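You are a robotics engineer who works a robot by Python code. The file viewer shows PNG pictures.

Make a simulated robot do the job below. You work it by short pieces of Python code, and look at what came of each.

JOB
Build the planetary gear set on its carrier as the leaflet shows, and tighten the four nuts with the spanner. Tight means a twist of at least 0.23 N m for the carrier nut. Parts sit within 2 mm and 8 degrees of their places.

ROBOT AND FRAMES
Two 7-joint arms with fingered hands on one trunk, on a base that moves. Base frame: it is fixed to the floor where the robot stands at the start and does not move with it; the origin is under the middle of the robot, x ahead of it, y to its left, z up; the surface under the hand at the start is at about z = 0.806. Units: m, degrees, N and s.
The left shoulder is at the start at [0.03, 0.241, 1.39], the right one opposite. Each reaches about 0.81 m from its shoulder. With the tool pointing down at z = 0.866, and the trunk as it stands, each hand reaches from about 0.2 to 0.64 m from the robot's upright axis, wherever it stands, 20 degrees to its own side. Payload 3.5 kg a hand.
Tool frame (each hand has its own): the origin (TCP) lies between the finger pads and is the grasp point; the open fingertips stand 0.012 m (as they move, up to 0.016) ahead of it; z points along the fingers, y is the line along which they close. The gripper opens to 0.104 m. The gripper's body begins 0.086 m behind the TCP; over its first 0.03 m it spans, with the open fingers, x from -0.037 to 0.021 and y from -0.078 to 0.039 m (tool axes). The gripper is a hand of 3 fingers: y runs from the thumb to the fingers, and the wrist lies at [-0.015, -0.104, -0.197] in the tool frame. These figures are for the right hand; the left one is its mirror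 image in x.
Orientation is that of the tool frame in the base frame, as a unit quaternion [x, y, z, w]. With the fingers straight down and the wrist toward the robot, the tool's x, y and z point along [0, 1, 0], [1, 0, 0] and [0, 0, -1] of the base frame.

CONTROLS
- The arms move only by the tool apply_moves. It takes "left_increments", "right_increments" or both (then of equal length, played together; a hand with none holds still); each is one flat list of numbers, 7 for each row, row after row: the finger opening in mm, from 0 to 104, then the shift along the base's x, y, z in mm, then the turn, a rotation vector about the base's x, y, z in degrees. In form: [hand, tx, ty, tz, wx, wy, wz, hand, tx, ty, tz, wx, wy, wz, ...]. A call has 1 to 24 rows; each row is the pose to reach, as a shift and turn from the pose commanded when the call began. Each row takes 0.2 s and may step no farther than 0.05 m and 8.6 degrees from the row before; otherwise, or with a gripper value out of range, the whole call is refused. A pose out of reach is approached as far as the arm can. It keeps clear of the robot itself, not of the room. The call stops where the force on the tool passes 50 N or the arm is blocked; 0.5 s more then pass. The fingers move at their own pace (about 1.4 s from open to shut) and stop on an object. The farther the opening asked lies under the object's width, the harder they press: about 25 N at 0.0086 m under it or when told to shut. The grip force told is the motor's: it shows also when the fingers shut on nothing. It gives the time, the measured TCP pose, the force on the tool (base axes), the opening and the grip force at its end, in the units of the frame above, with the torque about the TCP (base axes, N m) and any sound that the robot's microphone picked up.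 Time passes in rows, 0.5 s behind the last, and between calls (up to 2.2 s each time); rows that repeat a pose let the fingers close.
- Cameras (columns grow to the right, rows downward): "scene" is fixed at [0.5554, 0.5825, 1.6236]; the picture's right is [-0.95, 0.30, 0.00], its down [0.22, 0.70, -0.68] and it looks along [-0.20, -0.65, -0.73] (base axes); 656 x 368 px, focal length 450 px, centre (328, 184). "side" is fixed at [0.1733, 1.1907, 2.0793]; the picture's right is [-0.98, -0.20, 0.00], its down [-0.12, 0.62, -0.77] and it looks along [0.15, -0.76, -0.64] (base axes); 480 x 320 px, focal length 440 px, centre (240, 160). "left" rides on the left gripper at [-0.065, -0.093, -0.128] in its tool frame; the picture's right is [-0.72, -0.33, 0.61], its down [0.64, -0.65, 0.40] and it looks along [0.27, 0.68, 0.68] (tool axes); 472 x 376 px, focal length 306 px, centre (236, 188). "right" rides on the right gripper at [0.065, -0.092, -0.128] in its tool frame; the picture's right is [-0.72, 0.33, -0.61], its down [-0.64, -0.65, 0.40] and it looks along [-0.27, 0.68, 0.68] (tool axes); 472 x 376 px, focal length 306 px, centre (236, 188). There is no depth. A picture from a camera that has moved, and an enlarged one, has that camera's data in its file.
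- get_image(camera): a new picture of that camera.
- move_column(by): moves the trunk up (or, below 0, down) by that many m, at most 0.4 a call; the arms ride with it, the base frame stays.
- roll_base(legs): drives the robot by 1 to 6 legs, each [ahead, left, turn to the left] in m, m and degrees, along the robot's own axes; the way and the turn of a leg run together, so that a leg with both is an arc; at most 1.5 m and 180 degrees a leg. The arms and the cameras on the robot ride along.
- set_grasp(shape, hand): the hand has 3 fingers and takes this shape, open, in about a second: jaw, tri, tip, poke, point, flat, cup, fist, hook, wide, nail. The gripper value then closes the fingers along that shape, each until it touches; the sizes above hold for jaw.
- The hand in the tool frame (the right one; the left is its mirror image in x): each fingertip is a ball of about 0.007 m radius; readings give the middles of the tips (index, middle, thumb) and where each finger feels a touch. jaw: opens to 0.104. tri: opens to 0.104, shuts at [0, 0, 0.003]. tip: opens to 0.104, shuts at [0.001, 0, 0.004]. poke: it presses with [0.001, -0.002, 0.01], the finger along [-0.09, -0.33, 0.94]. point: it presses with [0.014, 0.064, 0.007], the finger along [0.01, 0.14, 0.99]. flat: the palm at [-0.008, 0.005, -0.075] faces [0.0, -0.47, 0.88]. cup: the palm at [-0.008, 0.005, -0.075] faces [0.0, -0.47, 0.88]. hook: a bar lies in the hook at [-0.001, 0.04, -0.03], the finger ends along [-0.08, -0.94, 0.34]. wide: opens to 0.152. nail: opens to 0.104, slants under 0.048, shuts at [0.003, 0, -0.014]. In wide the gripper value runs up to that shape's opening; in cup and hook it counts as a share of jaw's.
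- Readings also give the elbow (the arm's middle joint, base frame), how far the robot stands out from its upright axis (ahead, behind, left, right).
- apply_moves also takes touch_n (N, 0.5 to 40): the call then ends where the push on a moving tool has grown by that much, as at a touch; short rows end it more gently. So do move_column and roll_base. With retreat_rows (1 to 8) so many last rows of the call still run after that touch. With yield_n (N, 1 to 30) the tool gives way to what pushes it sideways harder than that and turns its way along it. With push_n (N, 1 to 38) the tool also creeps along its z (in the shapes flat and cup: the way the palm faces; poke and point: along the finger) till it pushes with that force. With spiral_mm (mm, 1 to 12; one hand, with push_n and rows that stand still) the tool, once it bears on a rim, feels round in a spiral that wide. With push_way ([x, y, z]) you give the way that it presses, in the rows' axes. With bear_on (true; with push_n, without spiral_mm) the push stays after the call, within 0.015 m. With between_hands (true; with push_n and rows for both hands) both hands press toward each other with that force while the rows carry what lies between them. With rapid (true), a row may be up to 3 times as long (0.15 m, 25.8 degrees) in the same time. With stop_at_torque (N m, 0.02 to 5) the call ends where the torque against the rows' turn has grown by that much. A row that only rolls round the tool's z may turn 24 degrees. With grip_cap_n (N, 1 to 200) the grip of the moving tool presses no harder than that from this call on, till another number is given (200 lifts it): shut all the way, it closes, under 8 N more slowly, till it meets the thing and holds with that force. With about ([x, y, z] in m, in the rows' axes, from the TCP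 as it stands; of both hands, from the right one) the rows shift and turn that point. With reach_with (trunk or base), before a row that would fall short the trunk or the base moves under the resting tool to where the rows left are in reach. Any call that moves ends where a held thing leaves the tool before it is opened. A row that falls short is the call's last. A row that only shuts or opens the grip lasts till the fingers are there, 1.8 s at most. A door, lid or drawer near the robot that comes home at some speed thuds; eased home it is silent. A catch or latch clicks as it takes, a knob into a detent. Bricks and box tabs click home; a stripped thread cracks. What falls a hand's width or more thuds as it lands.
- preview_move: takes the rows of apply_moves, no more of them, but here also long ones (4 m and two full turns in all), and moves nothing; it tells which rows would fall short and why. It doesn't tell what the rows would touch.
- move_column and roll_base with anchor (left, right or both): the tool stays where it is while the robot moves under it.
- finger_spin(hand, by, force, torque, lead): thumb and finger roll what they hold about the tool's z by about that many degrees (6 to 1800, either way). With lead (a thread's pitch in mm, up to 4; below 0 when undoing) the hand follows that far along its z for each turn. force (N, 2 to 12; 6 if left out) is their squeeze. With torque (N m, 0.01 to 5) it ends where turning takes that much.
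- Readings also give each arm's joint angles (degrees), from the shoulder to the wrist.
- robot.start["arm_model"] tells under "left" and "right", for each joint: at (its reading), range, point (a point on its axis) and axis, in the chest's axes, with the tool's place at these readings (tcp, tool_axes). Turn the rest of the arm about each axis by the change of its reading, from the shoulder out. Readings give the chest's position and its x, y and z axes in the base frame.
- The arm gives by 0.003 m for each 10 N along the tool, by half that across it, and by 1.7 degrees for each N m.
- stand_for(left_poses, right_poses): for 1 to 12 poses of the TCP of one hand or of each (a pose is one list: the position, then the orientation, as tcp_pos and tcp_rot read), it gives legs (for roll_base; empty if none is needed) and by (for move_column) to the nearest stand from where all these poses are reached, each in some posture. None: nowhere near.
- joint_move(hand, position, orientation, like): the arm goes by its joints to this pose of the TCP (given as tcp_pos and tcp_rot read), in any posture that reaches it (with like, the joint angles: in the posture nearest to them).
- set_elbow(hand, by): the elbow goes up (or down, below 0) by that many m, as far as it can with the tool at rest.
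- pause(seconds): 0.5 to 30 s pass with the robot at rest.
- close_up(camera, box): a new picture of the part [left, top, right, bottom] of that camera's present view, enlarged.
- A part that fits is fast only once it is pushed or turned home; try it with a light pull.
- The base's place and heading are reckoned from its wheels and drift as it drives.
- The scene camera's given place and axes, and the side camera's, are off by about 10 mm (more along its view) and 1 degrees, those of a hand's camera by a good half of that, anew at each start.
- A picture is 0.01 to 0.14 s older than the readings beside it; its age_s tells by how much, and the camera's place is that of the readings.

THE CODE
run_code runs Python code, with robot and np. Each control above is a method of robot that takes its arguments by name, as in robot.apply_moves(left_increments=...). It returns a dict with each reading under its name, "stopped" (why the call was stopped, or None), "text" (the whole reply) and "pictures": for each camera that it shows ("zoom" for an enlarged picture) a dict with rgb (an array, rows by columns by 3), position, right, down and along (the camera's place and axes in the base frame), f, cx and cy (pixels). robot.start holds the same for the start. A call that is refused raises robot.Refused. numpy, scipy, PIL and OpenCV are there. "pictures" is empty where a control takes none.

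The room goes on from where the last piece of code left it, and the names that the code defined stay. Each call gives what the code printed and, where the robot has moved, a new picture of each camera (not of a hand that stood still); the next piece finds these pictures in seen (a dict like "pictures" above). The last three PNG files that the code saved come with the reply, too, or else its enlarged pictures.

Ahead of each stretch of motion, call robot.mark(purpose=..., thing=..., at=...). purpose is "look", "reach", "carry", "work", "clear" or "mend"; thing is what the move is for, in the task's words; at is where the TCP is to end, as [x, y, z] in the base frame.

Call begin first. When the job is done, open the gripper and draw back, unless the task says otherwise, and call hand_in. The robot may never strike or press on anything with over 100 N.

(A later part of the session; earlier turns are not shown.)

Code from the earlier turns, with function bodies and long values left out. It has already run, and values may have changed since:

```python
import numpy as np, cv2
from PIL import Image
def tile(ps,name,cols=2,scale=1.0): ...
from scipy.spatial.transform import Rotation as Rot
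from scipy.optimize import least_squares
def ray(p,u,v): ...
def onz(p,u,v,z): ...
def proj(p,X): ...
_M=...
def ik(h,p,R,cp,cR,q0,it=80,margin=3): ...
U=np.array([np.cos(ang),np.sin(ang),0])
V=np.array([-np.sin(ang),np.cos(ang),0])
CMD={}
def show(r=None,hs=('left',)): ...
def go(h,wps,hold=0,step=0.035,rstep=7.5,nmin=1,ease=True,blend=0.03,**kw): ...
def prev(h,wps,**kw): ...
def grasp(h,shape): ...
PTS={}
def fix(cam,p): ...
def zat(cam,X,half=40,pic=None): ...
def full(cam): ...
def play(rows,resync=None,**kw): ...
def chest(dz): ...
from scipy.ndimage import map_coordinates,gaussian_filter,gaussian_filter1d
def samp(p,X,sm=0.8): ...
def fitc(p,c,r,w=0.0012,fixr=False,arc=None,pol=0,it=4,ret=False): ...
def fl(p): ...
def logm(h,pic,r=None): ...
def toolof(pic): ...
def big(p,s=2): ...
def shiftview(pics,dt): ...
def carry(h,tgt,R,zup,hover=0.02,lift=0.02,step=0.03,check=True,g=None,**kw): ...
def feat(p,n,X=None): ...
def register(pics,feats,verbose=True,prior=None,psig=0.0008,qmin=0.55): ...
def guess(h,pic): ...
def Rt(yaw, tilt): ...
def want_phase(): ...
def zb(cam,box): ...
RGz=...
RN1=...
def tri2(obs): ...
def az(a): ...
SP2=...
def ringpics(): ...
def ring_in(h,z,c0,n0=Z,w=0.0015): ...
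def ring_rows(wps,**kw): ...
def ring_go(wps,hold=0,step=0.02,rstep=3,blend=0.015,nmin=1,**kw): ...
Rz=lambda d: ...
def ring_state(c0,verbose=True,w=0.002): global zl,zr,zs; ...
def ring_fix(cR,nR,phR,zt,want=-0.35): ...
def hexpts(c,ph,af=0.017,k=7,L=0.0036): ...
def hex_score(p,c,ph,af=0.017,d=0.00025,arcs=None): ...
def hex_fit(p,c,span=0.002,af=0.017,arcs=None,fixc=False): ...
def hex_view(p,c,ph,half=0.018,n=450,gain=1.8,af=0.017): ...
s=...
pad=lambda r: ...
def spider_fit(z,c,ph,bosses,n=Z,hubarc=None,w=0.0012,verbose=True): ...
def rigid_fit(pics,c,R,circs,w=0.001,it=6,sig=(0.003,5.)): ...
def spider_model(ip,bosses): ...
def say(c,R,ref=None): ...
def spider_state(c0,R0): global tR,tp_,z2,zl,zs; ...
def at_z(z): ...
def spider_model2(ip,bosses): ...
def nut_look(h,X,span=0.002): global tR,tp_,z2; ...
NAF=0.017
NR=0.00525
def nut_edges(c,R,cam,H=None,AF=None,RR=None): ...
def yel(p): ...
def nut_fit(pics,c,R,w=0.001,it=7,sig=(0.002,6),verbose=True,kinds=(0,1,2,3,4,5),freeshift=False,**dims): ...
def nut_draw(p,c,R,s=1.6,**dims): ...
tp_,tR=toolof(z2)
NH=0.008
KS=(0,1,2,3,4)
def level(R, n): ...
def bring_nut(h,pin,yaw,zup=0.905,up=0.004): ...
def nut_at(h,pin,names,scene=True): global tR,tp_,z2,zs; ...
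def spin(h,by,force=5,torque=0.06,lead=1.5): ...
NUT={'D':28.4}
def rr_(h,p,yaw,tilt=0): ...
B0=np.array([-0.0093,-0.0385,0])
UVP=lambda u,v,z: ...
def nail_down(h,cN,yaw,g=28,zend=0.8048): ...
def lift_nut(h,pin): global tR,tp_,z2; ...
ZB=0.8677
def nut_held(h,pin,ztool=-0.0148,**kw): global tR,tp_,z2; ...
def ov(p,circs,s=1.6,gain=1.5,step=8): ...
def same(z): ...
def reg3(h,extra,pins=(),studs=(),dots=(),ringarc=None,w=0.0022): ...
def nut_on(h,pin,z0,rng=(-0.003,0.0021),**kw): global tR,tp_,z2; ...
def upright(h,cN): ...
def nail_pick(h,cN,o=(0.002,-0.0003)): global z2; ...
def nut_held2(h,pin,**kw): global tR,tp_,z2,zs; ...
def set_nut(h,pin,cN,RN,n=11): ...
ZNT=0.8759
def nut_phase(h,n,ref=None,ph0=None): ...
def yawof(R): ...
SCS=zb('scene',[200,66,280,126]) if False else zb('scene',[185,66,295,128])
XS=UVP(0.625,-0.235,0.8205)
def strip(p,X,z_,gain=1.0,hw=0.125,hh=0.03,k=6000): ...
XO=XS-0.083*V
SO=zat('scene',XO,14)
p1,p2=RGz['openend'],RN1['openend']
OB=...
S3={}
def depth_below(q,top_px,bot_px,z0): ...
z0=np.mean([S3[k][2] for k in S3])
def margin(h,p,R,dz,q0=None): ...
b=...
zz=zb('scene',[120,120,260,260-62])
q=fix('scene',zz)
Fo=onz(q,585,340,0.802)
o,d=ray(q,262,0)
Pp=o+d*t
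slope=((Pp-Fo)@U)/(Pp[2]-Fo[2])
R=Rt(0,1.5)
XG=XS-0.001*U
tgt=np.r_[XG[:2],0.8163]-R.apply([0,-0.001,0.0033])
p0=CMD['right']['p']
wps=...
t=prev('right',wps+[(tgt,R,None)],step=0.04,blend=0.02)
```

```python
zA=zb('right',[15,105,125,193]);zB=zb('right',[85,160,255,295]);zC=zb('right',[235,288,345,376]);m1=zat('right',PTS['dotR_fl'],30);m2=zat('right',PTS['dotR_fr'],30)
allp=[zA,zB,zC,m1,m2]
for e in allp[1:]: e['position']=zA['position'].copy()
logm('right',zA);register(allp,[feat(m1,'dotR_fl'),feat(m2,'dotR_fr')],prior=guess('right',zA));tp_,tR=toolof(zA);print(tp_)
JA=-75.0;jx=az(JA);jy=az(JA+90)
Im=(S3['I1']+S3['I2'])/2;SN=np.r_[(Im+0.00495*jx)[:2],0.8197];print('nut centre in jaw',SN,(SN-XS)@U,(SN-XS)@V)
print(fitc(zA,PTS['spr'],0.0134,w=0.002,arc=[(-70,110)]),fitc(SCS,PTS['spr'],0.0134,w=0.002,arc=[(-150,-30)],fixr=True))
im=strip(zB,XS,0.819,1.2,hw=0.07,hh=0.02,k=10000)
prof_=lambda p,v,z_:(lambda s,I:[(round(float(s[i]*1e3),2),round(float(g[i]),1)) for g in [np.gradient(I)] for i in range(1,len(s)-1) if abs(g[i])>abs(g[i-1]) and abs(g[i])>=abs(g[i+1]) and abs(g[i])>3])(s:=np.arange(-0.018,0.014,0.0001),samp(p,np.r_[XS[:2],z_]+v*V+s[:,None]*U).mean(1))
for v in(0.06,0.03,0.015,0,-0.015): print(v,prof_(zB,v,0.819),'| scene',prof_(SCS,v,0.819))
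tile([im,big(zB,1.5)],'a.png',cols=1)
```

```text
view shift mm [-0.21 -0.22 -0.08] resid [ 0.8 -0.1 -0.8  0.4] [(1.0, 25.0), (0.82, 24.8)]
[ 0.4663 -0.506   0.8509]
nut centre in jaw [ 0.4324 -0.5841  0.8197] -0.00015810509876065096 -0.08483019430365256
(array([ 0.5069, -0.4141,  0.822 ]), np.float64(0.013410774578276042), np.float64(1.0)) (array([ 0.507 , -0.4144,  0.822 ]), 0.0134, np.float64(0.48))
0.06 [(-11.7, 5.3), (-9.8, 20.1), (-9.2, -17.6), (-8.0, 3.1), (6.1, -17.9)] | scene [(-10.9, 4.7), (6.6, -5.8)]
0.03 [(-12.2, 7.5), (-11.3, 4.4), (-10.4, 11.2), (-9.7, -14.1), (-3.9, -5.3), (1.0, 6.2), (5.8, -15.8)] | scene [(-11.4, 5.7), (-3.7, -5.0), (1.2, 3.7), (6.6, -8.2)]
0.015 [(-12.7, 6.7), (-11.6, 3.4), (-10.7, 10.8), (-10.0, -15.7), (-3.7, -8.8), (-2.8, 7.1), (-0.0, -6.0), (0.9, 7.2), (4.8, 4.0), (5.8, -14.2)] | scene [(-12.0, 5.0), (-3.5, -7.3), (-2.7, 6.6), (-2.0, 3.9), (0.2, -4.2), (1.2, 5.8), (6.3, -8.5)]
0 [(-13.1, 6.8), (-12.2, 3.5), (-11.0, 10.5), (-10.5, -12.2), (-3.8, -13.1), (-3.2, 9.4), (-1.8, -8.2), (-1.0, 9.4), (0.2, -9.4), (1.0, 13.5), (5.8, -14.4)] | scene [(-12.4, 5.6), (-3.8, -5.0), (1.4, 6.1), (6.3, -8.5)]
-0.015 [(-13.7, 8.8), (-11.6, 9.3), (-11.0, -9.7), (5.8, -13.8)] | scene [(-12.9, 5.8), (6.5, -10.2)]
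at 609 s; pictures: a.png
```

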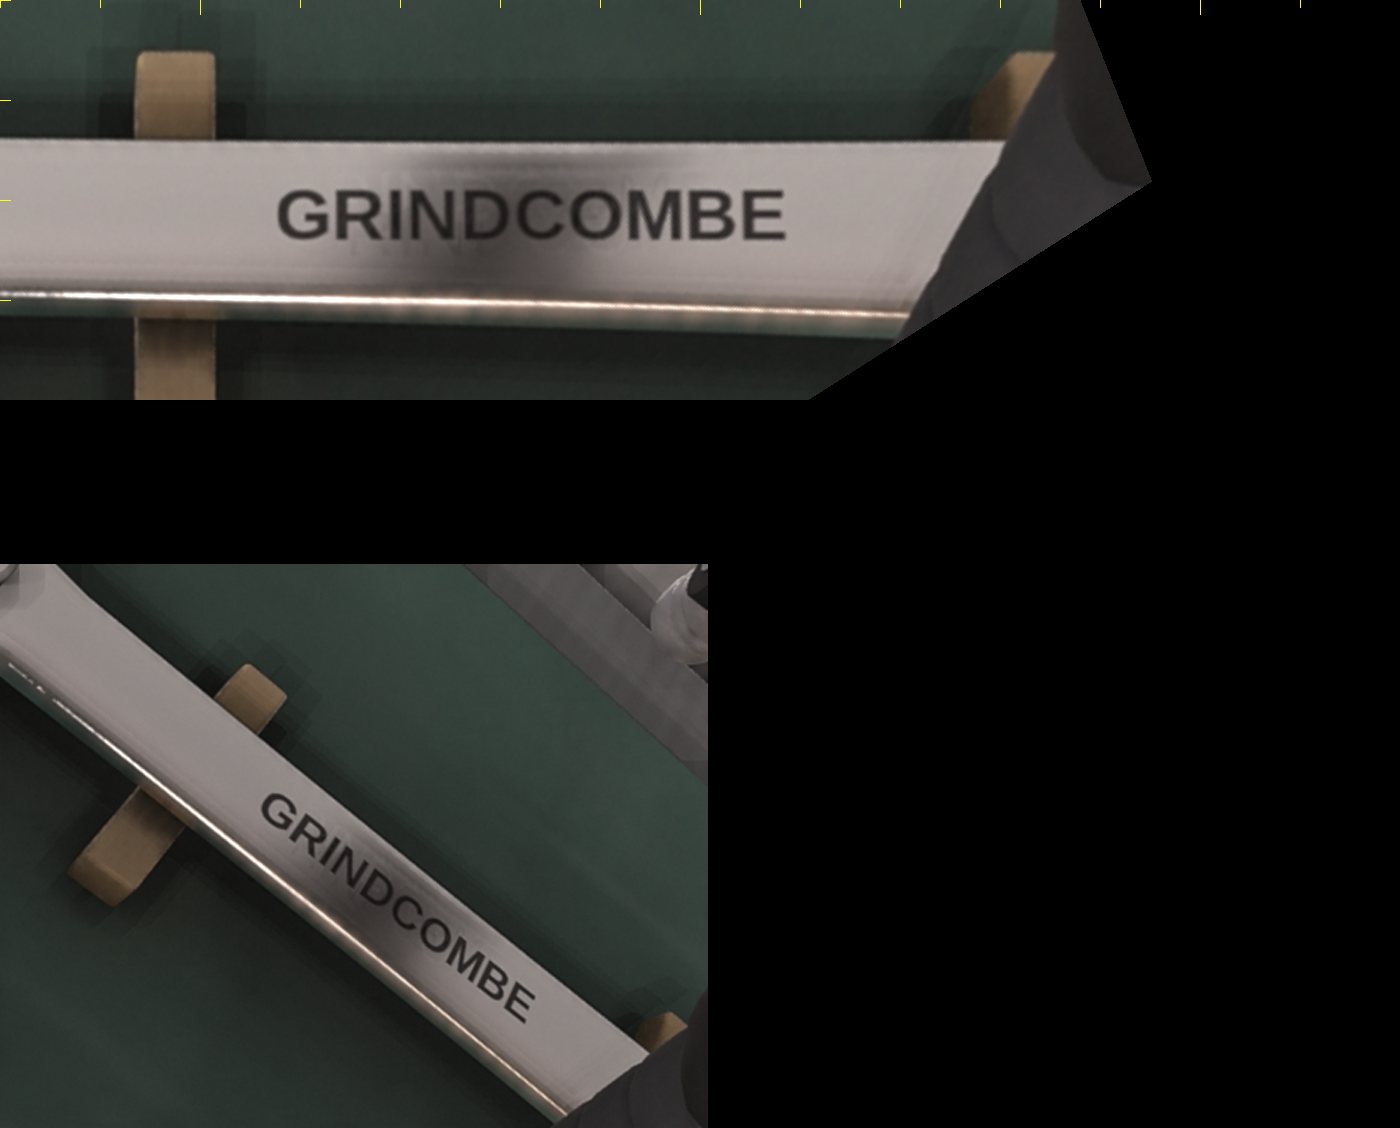

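```python
def line(a,b,n): a=np.array(a);b=np.array(b);return [(a+(b-a)*t,(b-a)/np.linalg.norm(b-a)) for t in np.linspace(0.1,0.9,n)]
J=lambda x,y:(x*jx+y*jy)*1e-3
RC_=np.array([0.507,-0.4142,0.822])-SN
SM=dict(jaw=line(J(-4.95,8.66),J(13.4,8.7),14)+line(J(-4.95,-8.66),J(13.4,-8.7),14)+line(J(-4.95,8.66),J(-8.9,1.8),6)+line(J(-4.95,-8.66),J(-8.9,-1.8),6),
        head=[(J(-2.25+18.8*np.cos(t),18.8*np.sin(t)),az(JA+np.degrees(t)+90)) for t in np.radians(np.r_[np.arange(45,125,5),np.arange(-45,-140,-5)])],
        ring=[(RC_+0.0134*az(a),az(a+90)) for a in np.arange(-60,115,6)]+[(RC_+0.00945*az(a),az(a+90)) for a in np.arange(100,260,6)],
        edge=line(XS+0.065*V+0.0064*U-[0,0,0.0020]-SN,XS+0.012*V+0.0061*U-[0,0,0.0020]-SN,16))
def span_fit(views,c,R,w=0.0012,it=7,sig=(0.002,3),pivot=None,verbose=True):
    """views: list of (picture, part names). pose: origin c (nut place in the jaw, top face), R"""
    c=np.array(c,float);pv=np.array(XG-SN if pivot is None else pivot);g0=c+R.apply(pv);R0=R
    for k in range(it):
        data=[]
        for p,parts in views:
            q=fix(p['cam'],p);P=np.array([a for n in parts for a,b in SM[n]]);T=np.array([b for n in parts for a,b in SM[n]])
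            W=c+R.apply(P);x=proj(q,W);t=proj(q,W+R.apply(T)*1e-4)-x;t/=np.linalg.norm(t,axis=1)[:,None];n=np.c_[-t[:,1],t[:,0]]
            sc=q['f']/((W.mean(0)-q['position'])@q['along']);s=np.linspace(-w,w,41)*sc;XY=x[:,None,:]+n[:,None,:]*s[None,:,None]-0.5
            F=yel(p)[1];I=np.stack([map_coordinates(np.sqrt(F[...,j])*16,[XY[...,1],XY[...,0]],order=1,mode='constant',cval=np.nan) for j in range(3)],-1)
            g=np.linalg.norm(np.gradient(I,axis=1),axis=2)/(s[1]-s[0])*sc*1e-3;ok=~np.isnan(g).any(1);g=np.nan_to_num(g);j=np.clip(g.argmax(1),1,39);i=np.arange(len(P))
            aa,bb,cc=g[i,j-1],g[i,j],g[i,j+1];e=s[j]+np.clip(0.5*(aa-cc)/np.minimum(aa-2*bb+cc,-1e-9),-1,1)*(s[1]-s[0]);E=x+n*e[:,None]
            ok&=(j>1)&(j<39)&(bb>30);data.append((q,P[ok],n[ok],E[ok],sc))
        def unp(x):
            RR=Rot.from_rotvec(x[3:6]*20)*R;return c+R.apply(pv)+x[:3]-RR.apply(pv),RR
        def f(x,split=False):
            cc,RR=unp(x);out=[(((proj(q,cc+RR.apply(P))-E)*n).sum(1)/sc*(0.6 if q['cam']=='scene' else 1)) if len(P) else np.zeros(0) for q,P,n,E,sc in data]
            if split: return out
            return np.concatenate(out+[(cc+RR.apply(pv)-g0)/sig[0]*1e-4,(RR*R0.inv()).as_rotvec(degrees=True)/sig[1]*1e-4])
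        sol=least_squares(f,np.zeros(6),loss='cauchy',f_scale=0.0001,x_scale=1e-3);rs=f(sol.x,True);c,R=unp(sol.x);w=max(w*0.7,0.0004)
    if verbose: print('  inliers',[(int((np.abs(r_)<0.00015).sum()),len(r_)) for r_ in rs])
    return c,R
def span_draw(p,c,R,s=1.4,extra=()):
    q=fix(p['cam'],p);im=np.clip(big(p,s).astype(float)*1.3,0,255).astype(np.uint8).copy()
    for col,W in(((0,255,0),c+R.apply(np.array([a for n in SM for a,b in SM[n]]))),)+tuple(((255,255,0),e) for e in extra):
        for x in proj(q,W):
            if np.abs(x).max()<5000: cv2.circle(im,(int(round(x[0]*s-.5)),int(round(x[1]*s-.5))),1,col,-1)
    return im
SO=zat('scene',XO,14)
for nm,v in(('hand',[(zA,['ring']),(zB,['edge']),(zC,['jaw','head'])]),('old',[(RN1['openend'],['jaw','head']),(SO,['jaw','head'])])):
    c_,R_=span_fit(v,SN,Rot.identity(),sig=(0.001,1));print(nm,end=' ');say(c_,R_,SN)
tile([span_draw(zA,SN,Rot.identity()),span_draw(zC,SN,Rot.identity()),span_draw(RN1['openend'],SN,Rot.identity()),span_draw(SO,SN,Rot.identity(),1)],'a.png')
XG=XS-0.0023*U+0.001*V;XG[2]=0.8164
CMD['right'].update(p=tp_.copy(),R=tR);Rg=Rt(-0.8,1.8);tgt=XG-Rg.apply([0,-0.001,0.0025])
play({'right':[(np.r_[tgt[:2],z_],Rg,34) for z_ in(0.848,0.844,0.838,0.832,0.826,0.822,tgt[2]+0.0005,tgt[2])]});show(hs=('right',))
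```

```text
inliers [(52, 57), (15, 16), (45, 52)]
hand c [ 0.432  -0.5835  0.8204] off u,v -0.58 0.33 tilt [0.3  0.42] yaw -0.34
  inliers [(52, 70), (26, 35)]
old c [ 0.4327 -0.5839  0.8194] off u,v 0.26 0.26 tilt [-0.76 -0.07] yaw 0.1
t 611.0 stopped: None
  right [ 0.4672 -0.5051  0.819 ] tilt/yaw [-0.61 -1.78 -0.84] cmd-meas mm [-1.2 -0.  -0.1] F [-0.5, 0.1, 0.8] T [0.01, -0.01, 0.0] open 0.0354 grip 0.0
   tips [[0.0086, 0.0244, 0.0035], [-0.0093, 0.0234, 0.0038], [0.001, -0.0253, 0.003]] q [48.9, 30.2, -41.3, 84.2, 25.1, -66.8, 35.2]
   | right joints allow a turn about the tool's z of: [90.0, -80.0]
at 611 s; pictures: scene, right, side, a.png
```

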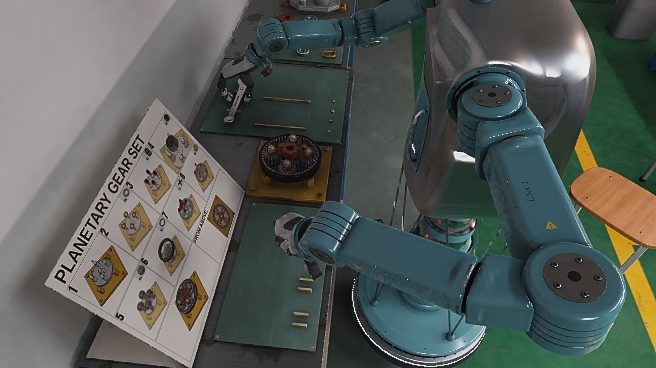

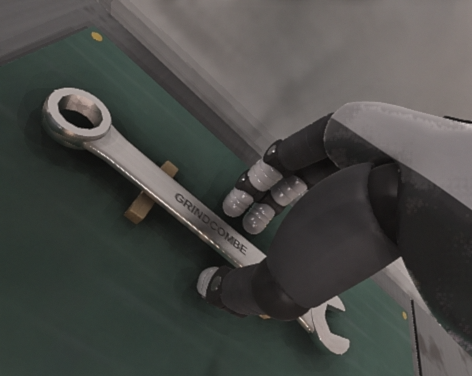

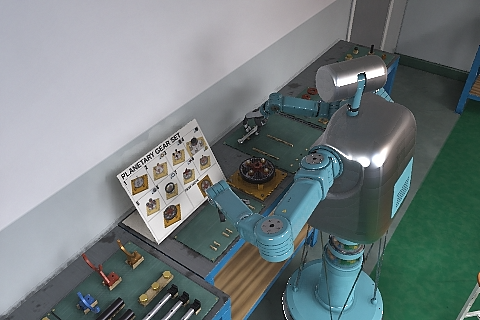

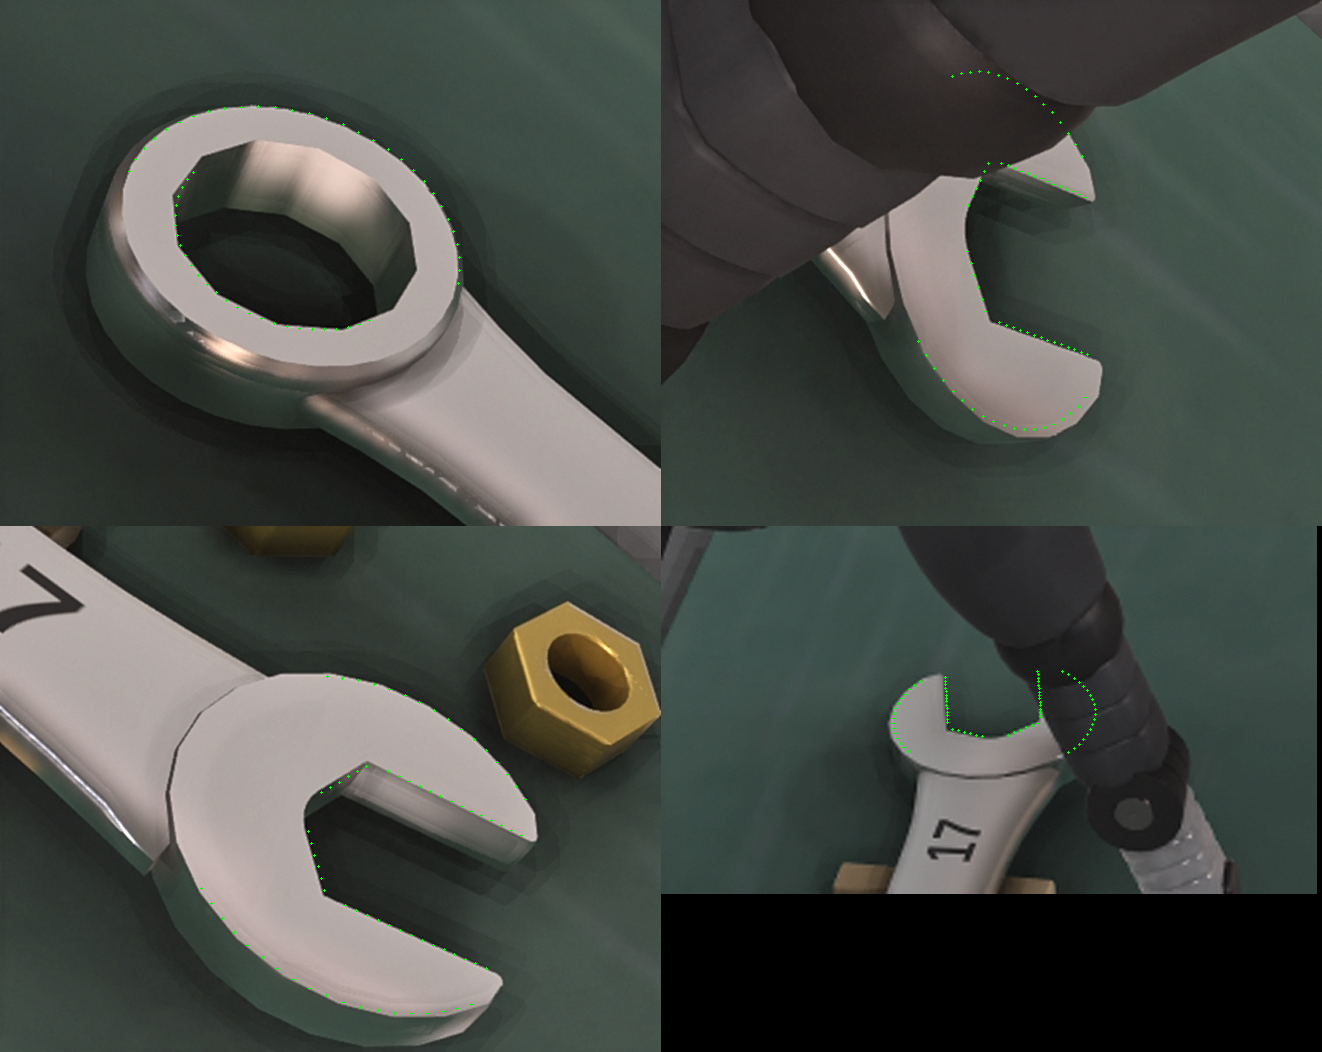

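```python
def span_pics():
    global zA,zB,zC
    zA=zb('right',[25,70,135,158]);zB=zb('right',[100,125,240,237]);zC=zb('right',[275,280,395,376])
    for e in(zB,zC):
        for k in('position','right','down','along'): e[k]=zA[k]
    logm('right',zA);return [zA,zB,zC]
def span_views(): return [(zA,['ring']),(zB,['edge']),(zC,['jaw','head'])]
allp=span_pics();m1=zat('right',PTS['dotR_fl'],30);m2=zat('right',PTS['dotR_fr'],30)
for e in(m1,m2): e['position']=zA['position'].copy()
register(allp+[m1,m2],[feat(m1,'dotR_fl'),feat(m2,'dotR_fr')],prior=guess('right',zA));tp_,tR=toolof(zA);print(tp_)
cP,RP_=span_fit(span_views(),SN,Rot.identity(),sig=(0.0007,0.3));say(cP,RP_,SN)
print('handle middle in tool',tR.inv().apply(XG-tp_),'by fit',tR.inv().apply(cP+RP_.apply(XG-SN)-tp_))
tile([span_draw(z,cP,RP_,1.2) for z in allp],'a.png',cols=3)
```

```text
view shift mm [-1.13  0.31 -0.59] resid [ 1.1 -0.5 -0.5  0.4] [(0.99, 20.7), (0.74, 23.4)]
[ 0.4657 -0.5051  0.8194]
  inliers [(53, 57), (16, 16), (45, 55)]
c [ 0.4322 -0.5837  0.8201] off u,v -0.35 0.24 tilt [0.63 0.26] yaw -0.29
handle middle in tool [ 0.0001 -0.0007  0.003 ] by fit [ 0.0004 -0.0007  0.003 ]
at 611 s; pictures: a.png
```

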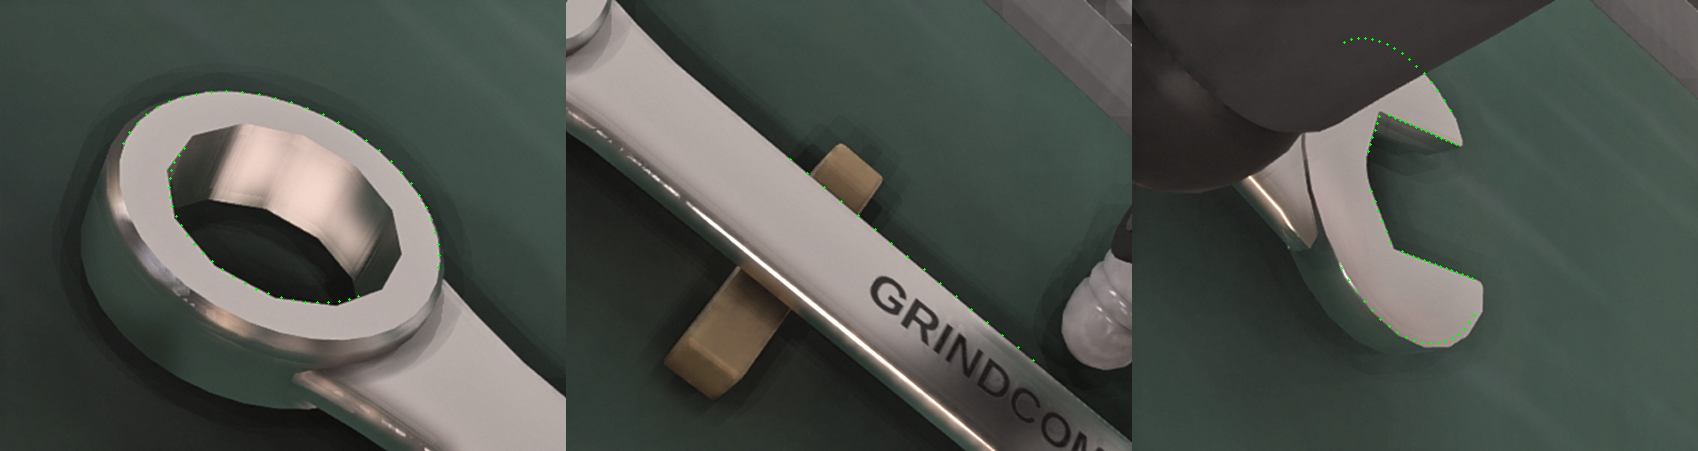

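```python
p1=CMD['right']['p']-[0,0,0.0005];R=CMD['right']['R']
play({'right':[(p1,R,24),(p1,R,0),(p1,R,0),(p1,R,0)]},grip_cap_n=12);show(hs=('right',))
allp=span_pics();tp_,tR=toolof(zA);c_,R_=span_fit(span_views(),cP+toolof(zA)[0]*0,RP_,w=0.002,sig=(0.002,3));say(c_,R_,SN);print('handle middle in tool',tR.inv().apply(c_+R_.apply(XG-SN)-tp_))
tile([span_draw(z,c_,R_,1.2) for z in allp],'a.png',cols=3)
```

```text
t 612.6 stopped: None
  right [ 0.4674 -0.5062  0.8183] tilt/yaw [-0.64 -1.94 -0.84] cmd-meas mm [-1.4  1.1  0.1] F [0.2, -0.3, 1.5] T [0.01, -0.02, 0.02] open 0.0179 grip 12.0
   tips [[0.0078, 0.0145, 0.0031], [-0.0096, 0.0159, 0.0029], [0.0015, -0.0136, 0.002]] q [49.0, 30.1, -41.3, 83.8, 25.1, -66.5, 35.1]
   | left_mean force: [0.12, -0.06, -0.09]
   | right_mean force: [-0.09, -0.27, 0.34]
   | right_touch: [[0.0077, 0.0096, 0.0029], [-0.0087, 0.0103, 0.0035], [0.0018, -0.0081, 0.0025]]
   | right joints allow a turn about the tool's z of: [90.0, -80.0]
  inliers [(9, 16), (1, 1), (59, 67)]
c [ 0.4345 -0.5821  0.8212] off u,v 1.08 2.65 tilt [1.26 1.32] yaw -0.26
handle middle in tool [ 0.0026 -0.0009  0.0018]
at 613 s; pictures: scene, right, side, a.png
```

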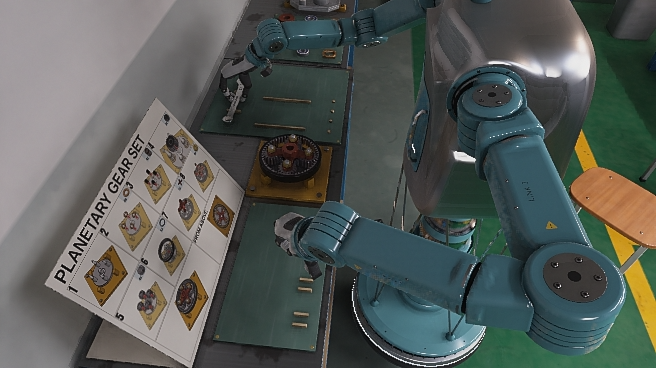

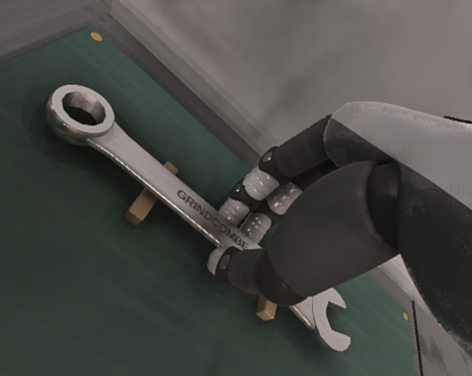

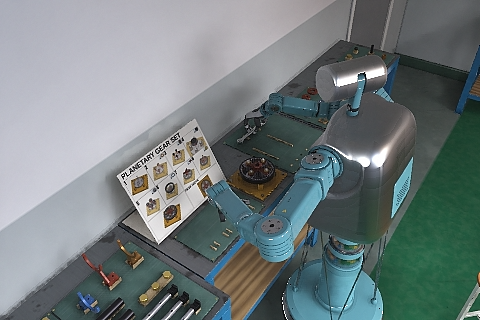

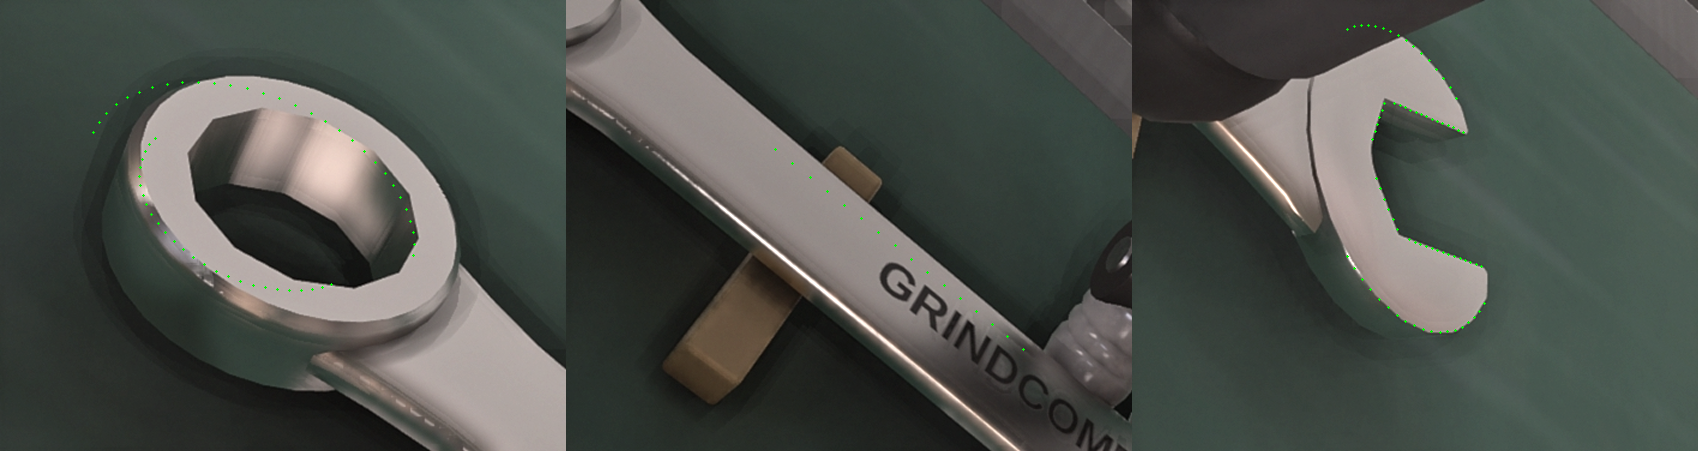

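```python
def span_coarse(views,c,R,rng=0.006,sig=(0.002,5)):
    obs=[]
    for p,parts in views:
        if parts==['edge']: continue
        q=fix(p['cam'],p);P=np.array([a for n in parts for a,b in SM[n]]);T=np.array([b for n in parts for a,b in SM[n]])
        W=c+R.apply(P);x=proj(q,W);t=proj(q,W+R.apply(T)*1e-4)-x;t/=np.linalg.norm(t,axis=1)[:,None];n=np.c_[-t[:,1],t[:,0]]
        sc=q['f']/((W.mean(0)-q['position'])@q['along']);G=gaussian_filter(np.sqrt(p['rgb'].astype(float).mean(2))*16,max(1,sc*0.00018));gy,gx=np.gradient(G)
        g=np.arange(-rng,rng,0.0002)*sc;D=np.stack(np.meshgrid(g,g),-1).reshape(-1,2);XY=x[None]+D[:,None,:]-0.5
        sx=map_coordinates(gx,[XY[...,1],XY[...,0]],order=1);sy=map_coordinates(gy,[XY[...,1],XY[...,0]],order=1)
        s=np.sqrt(np.abs(sx*n[:,0]+sy*n[:,1])).mean(1);obs.append((q,P.mean(0),proj(q,W.mean(0))[0]+D[s.argmax()],sc))
    pv=XG-SN;g0=c+R.apply(pv)
    def unp(x): RR=Rot.from_rotvec(x[3:6]*20)*R;return g0+x[:3]-RR.apply(pv),RR
    def f(x):
        cc,RR=unp(x);return np.concatenate([(proj(q,cc+RR.apply(P))[0]-e)/sc/1e-4 for q,P,e,sc in obs]+[x[:3]/sig[0],np.degrees(x[3:]*20)/sig[1]])
    return unp(least_squares(f,np.zeros(6),x_scale=1e-3).x)
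SO_={}
def span_track(extra_reg=None,rng=0.006,draw=True):
    global tp_,tR,cP,RP_
    allp=span_pics()
    if extra_reg: tp_,tR=reg3('right',allp,**extra_reg)
    else: shiftview(allp,guess('right',zA)-toolof(zA)[0]);tp_,tR=toolof(zA)
    c_,R_=span_coarse(span_views(),tp_+tR.apply(SO_['o']),tR*SO_['R'],rng=rng)
    cP,RP_=span_fit(span_views(),c_,R_,w=0.001,sig=(0.001,3));say(cP,RP_,SN)
    SO_.update(o=tR.inv().apply(cP-tp_),R=tR.inv()*RP_);print('  handle middle in tool',(tR.inv().apply(cP+RP_.apply(XG-SN)-tp_)*1e3).round(2),'jaw in tool',(SO_['o']*1e3).round(2))
    if draw: tile([span_draw(z,cP,RP_,1.2) for z in allp],'a.png',cols=3)
SO_.update(o=tR.inv().apply(SN-XG)+[0,0.001,0.0025],R=tR.inv())
span_track()
robot.mark(purpose="carry",thing="spanner",at=fl(np.r_[PTS['D'][:2],0.876]+0.085*az(223)))
go('right',[(CMD['right']['p']+[0,0,0.012],None,None)],step=0.004,hold=2);show(hs=('right',))
span_track()
```

```text
inliers [(51, 57), (16, 16), (48, 60)]
c [ 0.4353 -0.5852  0.8204] off u,v 3.1 0.15 tilt [0.38 0.32] yaw -0.63
  handle middle in tool [0.48 1.4  2.48] jaw in tool [-85.3    4.18  -1.44]
t 614.1 stopped: None
  right [ 0.4666 -0.505   0.8306] tilt/yaw [-0.45 -1.81 -0.84] cmd-meas mm [-0.6 -0.1 -0.2] F [1.1, 0.5, -2.0] T [-0.01, -0.01, 0.04] open 0.0175 grip 11.7
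   tips [[0.0078, 0.0145, 0.0031], [-0.0081, 0.0136, 0.0023], [0.0015, -0.0136, 0.002]] q [49.7, 30.5, -40.9, 85.3, 25.7, -68.4, 35.0]
   | left_mean force: [0.16, -0.03, -0.07]
   | right_mean force: [0.01, -0.11, -1.45]
   | right_touch: [[0.0084, 0.0087, 0.0029], [-0.0094, 0.0084, 0.004], [-0.0004, -0.0076, 0.0018]]
   | right joints allow a turn about the tool's z of: [100.0, -80.0]
  inliers [(50, 57), (16, 16), (49, 62)]
c [ 0.433  -0.5842  0.831 ] off u,v 0.65 0.15 tilt [ 0.66 -0.63] yaw -1.48
  handle middle in tool [0.39 1.21 2.91] jaw in tool [-85.49   2.56   0.45]
at 614 s; pictures: scene, right, side, a.png
```

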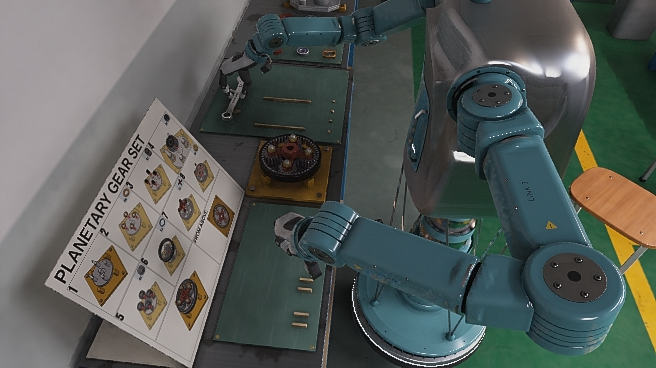

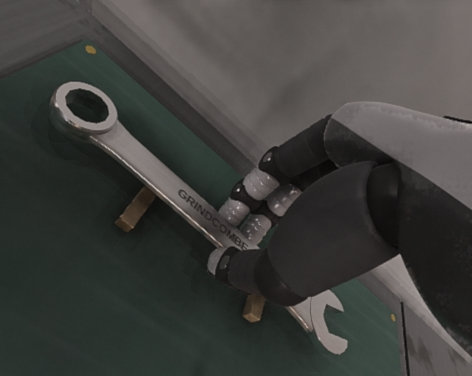

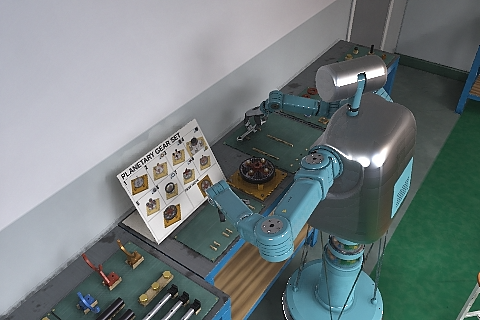

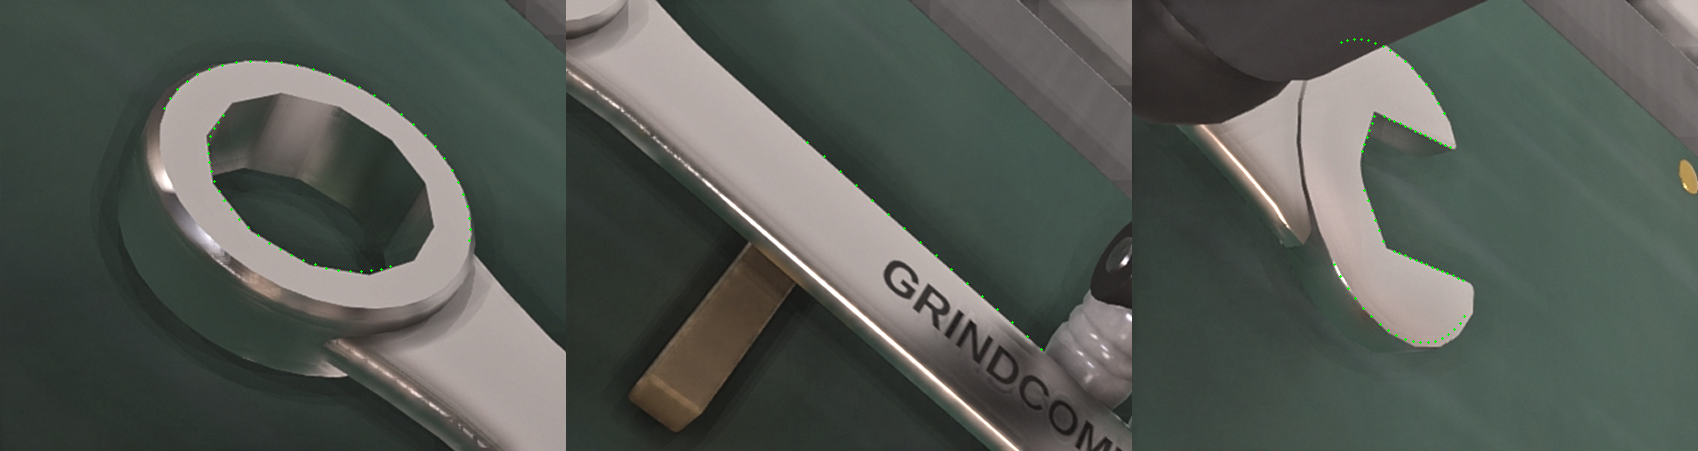

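```python
ZJ=ZB+0.0058+0.0014
def span_tool(c,gam):
    """tool pose for the jaw's nut place at c, jaw opening toward azimuth gam, spanner level"""
    R=Rz(gam-JA)*SO_['R'].inv();return np.array(c)-R.apply(SO_['o']),R
def jaw_at(n,gam,back=0.,up=0.): return np.r_[PTS[n][:2],ZJ+up]-back*az(gam)
GAM=NUT['A']+30-60;print('gamma',GAM)
CMD['right'].update(p=tp_.copy(),R=tR)
tg,Rs=span_tool(jaw_at('A',GAM,0.026,0.004),GAM)
robot.mark(purpose="carry",thing="spanner",at=fl(span_tool(jaw_at('A',GAM),GAM)[0]))
carry('right',tg,Rs,0.908,lift=0.03,step=0.03);show(hs=('right',))
zf=full('right');zs=zat('scene',jaw_at('A',GAM,0.015),24);tile([big(zf,1.6),big(zs,1.3)],'b.png')
```

```text
gamma -23.9
t 618.5 stopped: None
  right [ 0.3519 -0.056   0.8771] tilt/yaw [-1.59 -2.05 51.67] cmd-meas mm [-1.1 -0.9  1.4] F [0.0, 0.4, -1.6] T [-0.01, -0.02, 0.0] open 0.0168 grip 11.6
   tips [[0.008, 0.0138, 0.0039], [-0.0081, 0.0136, 0.0023], [-0.0002, -0.0137, 0.0022]] q [48.1, 1.6, -72.6, 115.8, 19.3, -88.1, 35.3]
   | right_touch: [[0.0081, 0.0086, 0.0032], [-0.0095, 0.0093, 0.003], [-0.0004, -0.0096, 0.0019]]
   | right joints allow a turn about the tool's z of: [40.0, -140.0]
at 619 s; pictures: scene, right, side, b.png
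```

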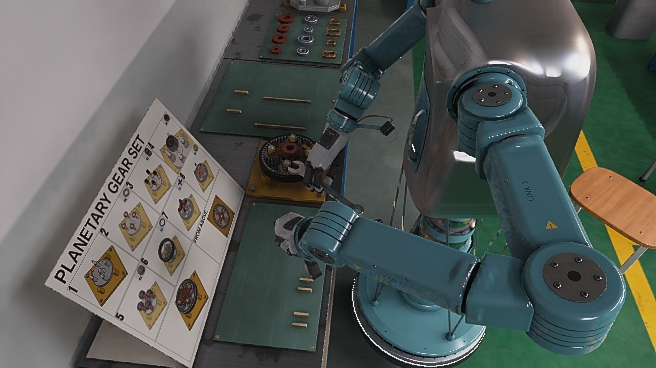

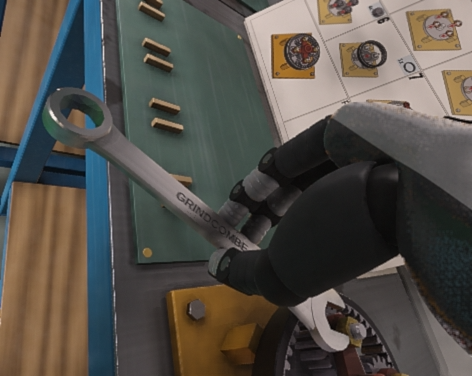

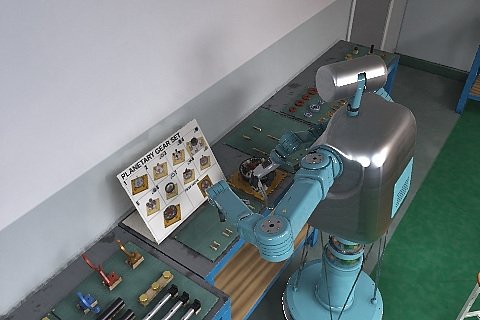

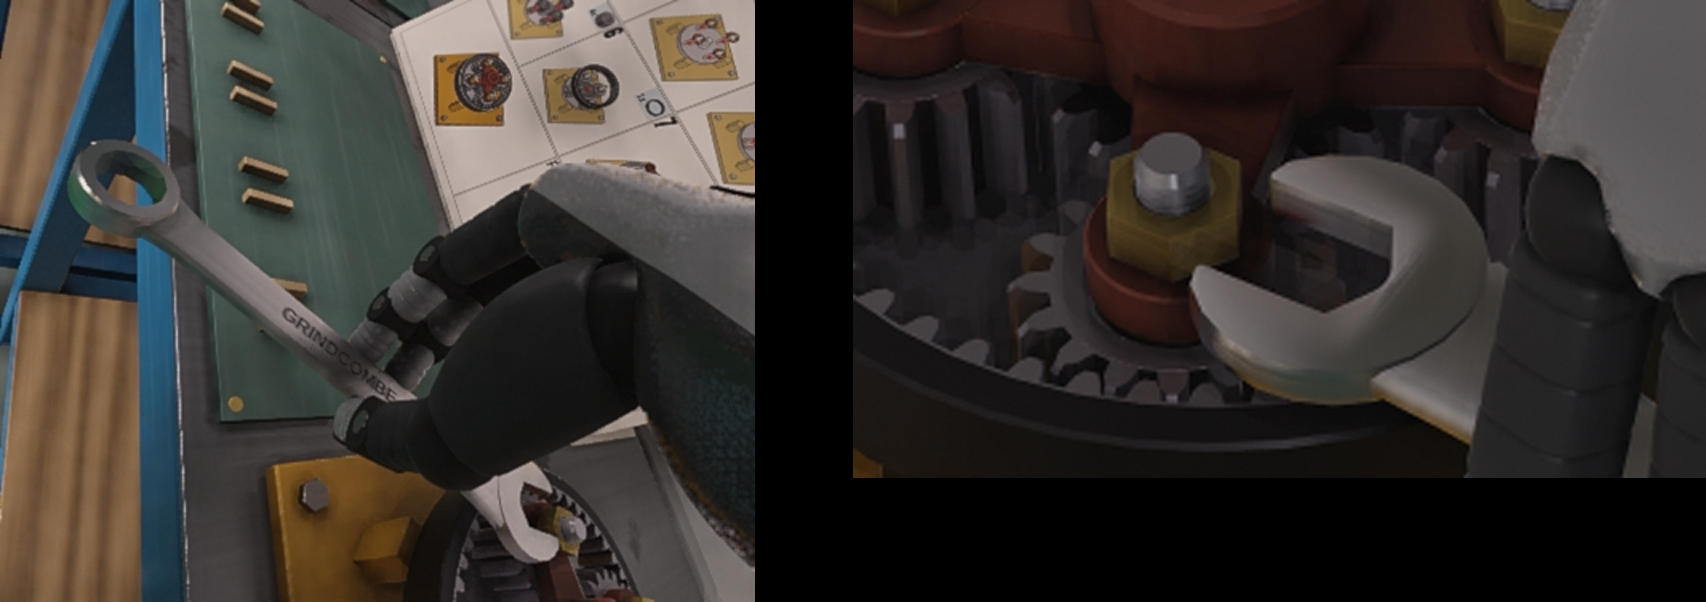

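```python
print({k:np.round(v,4) for k,v in PTS.items()})
print({k:len(v) for k,v in SM.items()})
a=np.array([a for a,b in SM['jaw']])
print((Rz(-JA).apply(a)*1e3).round(1)[::3])
full('right') if False else None
p1=robot.get_image(camera='right')['pictures']['right']
from PIL import Image
Image.fromarray(p1['rgb']).resize((944,752)).save('a.png')
zs=zat('scene',jaw_at('A',GAM,0.015),24)
Image.fromarray(zs['rgb']).save('b.png')
```

```text
{'A': array([ 0.4104, -0.1506,  0.8816]), 'B': array([ 0.4333, -0.21  ,  0.8816]), 'C': array([ 0.351 , -0.1735,  0.8816]), 'D': array([ 0.374 , -0.2329,  0.8816]), 'O': array([ 0.3922, -0.1918,  0.8566]), 'b_fl': array([ 0.4977, -0.1511,  0.8143]), 'b_fr': array([ 0.433 , -0.2974,  0.8143]), 'b_nl': array([ 0.3517, -0.0864,  0.8143]), 'b_nr': array([ 0.2869, -0.2326,  0.8143]), 'c1': array([0.5199, 0.1778, 0.8252]), 'c2': array([0.4986, 0.1101, 0.8251]), 'c3': array([ 0.425 , -0.0498,  0.8252]), 'c4': array([ 0.2563, -0.3259,  0.8252]), 'dotL_fl': array([0.6338, 0.1851, 0.8061]), 'dotL_fr': array([ 0.5036, -0.1079,  0.8061]), 'dotL_nl': array([0.473 , 0.2565, 0.8061]), 'dotL_nr': array([ 0.343 , -0.0366,  0.8061]), 'dotR_fl': array([ 0.5829, -0.4098,  0.8061]), 'dotR_fr': array([ 0.4488, -0.7129,  0.8061]), 'dotR_nl': array([ 0.2439, -0.2597,  0.8061]), 'n1': array([ 0.4744, -0.0338,  0.8142]), 'n2': array([ 0.4694, -0.6062,  0.8142]), 'n3': array([ 0.4841, -0.5696,  0.8142]), 'n4': array([ 0.1981, -0.561 ,  0.8142]), 'peg1': array([ 0.2015, -0.4244,  0.8102]), 'peg2': array([ 0.2197, -0.3833,  0.8102]), 'peg3': array([ 0.2376, -0.3422,  0.8102]), 'peg4': array([ 0.2559, -0.3012,  0.8102]), 'pl1': array([0.5449, 0.0878, 0.8255]), 'pl2': array([0.5764, 0.1659, 0.8255]), 'pl3': array([ 0.2079, -0.4928,  0.8255]), 'pl4': array([ 0.3824,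 -0.6352,  0.8254]), 'sp_f': array([ 0.334 , -0.5725,  0.8141]), 'sp_l': array([ 0.3131, -0.5121,  0.8141]), 'sp_n': array([ 0.2529, -0.5334,  0.8141]), 'sp_r': array([ 0.2745, -0.5939,  0.8141]), 'spd': array([ 0.2942, -0.553 ,  0.8278]), 'spr': array([ 0.507, -0.414,  0.822]), 'sun': array([0.496 , 0.0256, 0.8257]), 'w1': array([0.479 , 0.2016, 0.8169]), 'w2': array([0.4489, 0.1325, 0.8169]), 'w3': array([0.4182, 0.0644, 0.8169]), 'w4': array([ 0.3877, -0.0043,  0.8169]), 'ti1': array([ 0.4193, -0.0149,  0.8504]), 'tt1': array([0.3653, 0.0089, 0.8507]), 'ring': array([ 0.3922, -0.1923,  0.8591])}
{'jaw': 40, 'head': 35, 'ring': 57, 'edge': 16}
[[  0.7   9.2   0. ]
 [  3.8   7.8   0. ]
 [  6.9   6.5   0. ]
 [ 10.    5.1   0. ]
 [ 13.1   3.7   0. ]
 [ -5.3  -7.1   0. ]
 [ -2.2  -8.5   0. ]
 [  0.9  -9.9   0. ]
 [  4.  -11.3   0. ]
 [  7.1 -12.6   0. ]
 [ -3.7   8.    0. ]
 [ -6.8   5.7   0. ]
 [ -8.4  -2.6   0. ]
 [ -8.8   1.2   0. ]]
at 619 s; pictures: a.png, b.png
```

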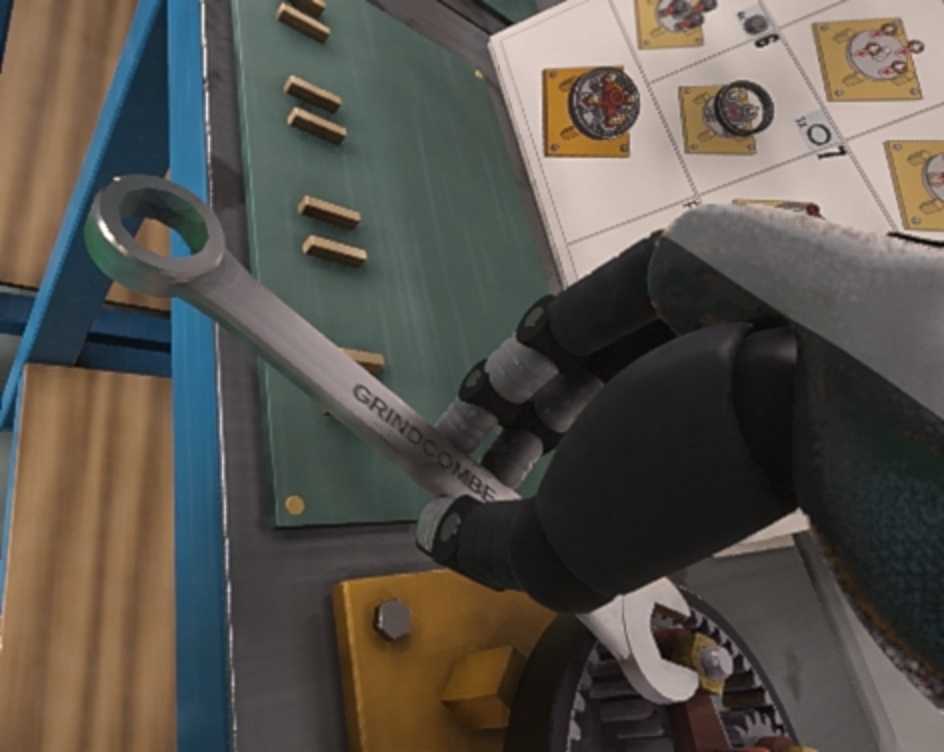

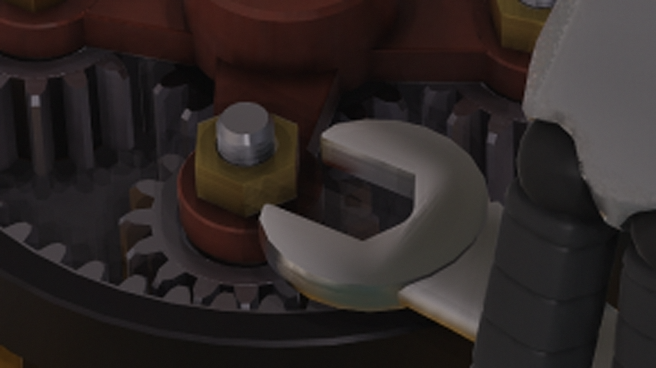

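```python
print(NH,NAF,NR)
def span_pics2():
    global zA,zB,zC
    zA=zb('right',[25,70,135,158]);zB=zb('right',[100,125,240,237]);zC=zb('right',[275,280,395,376])
    for e in(zB,zC):
        for k in('position','right','down','along'): e[k]=zA[k]
    logm('right',zA);return [zA,zB,zC]
allp=span_pics()
shiftview(allp,guess('right',zA)-toolof(zA)[0]);tp_,tR=toolof(zA)
print(tp_,CMD['right']['p'])
XN=np.r_[PTS['A'][:2],ZNT]
cn,Rn=nut_fit([zC],XN,Rz(NUT['A']),w=0.0015,sig=(0.002,0.6),kinds=KS);say(cn,Rn,XN)
cs,Rs=nut_fit([zs],XN,Rz(NUT['A']),w=0.001,sig=(0.002,0.6),kinds=KS);say(cs,Rs,XN)
c_,R_=span_coarse(span_views(),tp_+tR.apply(SO_['o']),tR*SO_['R'],rng=0.003)
cP,RP_=span_fit(span_views(),c_,R_,w=0.001,sig=(0.001,3));say(cP,RP_,XN)
tile([span_draw(zC,cP,RP_,1.4),nut_draw(zC,cn,Rn,1.4)],'a.png',cols=2)
tile([span_draw(zs,cP,RP_,1.2),nut_draw(zs,cs,Rs,1.2)],'b.png',cols=2)
```

```text
0.008 0.017 0.00525
[ 0.3514 -0.0561  0.8772] [ 0.3508 -0.0569  0.8785]
  pts [65] inl 52 med 0.071
c [ 0.4105 -0.1495  0.8763] off u,v -0.34 1.01 tilt [-0.99 -0.22] yaw 6.35
  pts [72] inl 65 med 0.035
c [ 0.4106 -0.1505  0.8765] off u,v 0.18 0.16 tilt [-0.26 -0.62] yaw 6.15
  inliers [(45, 52), (16, 16), (51, 59)]
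c [ 0.3957 -0.1296  0.8785] off u,v -21.91 13.22 tilt [-0.5   0.61] yaw 52.86
at 619 s; pictures: a.png, b.png
```

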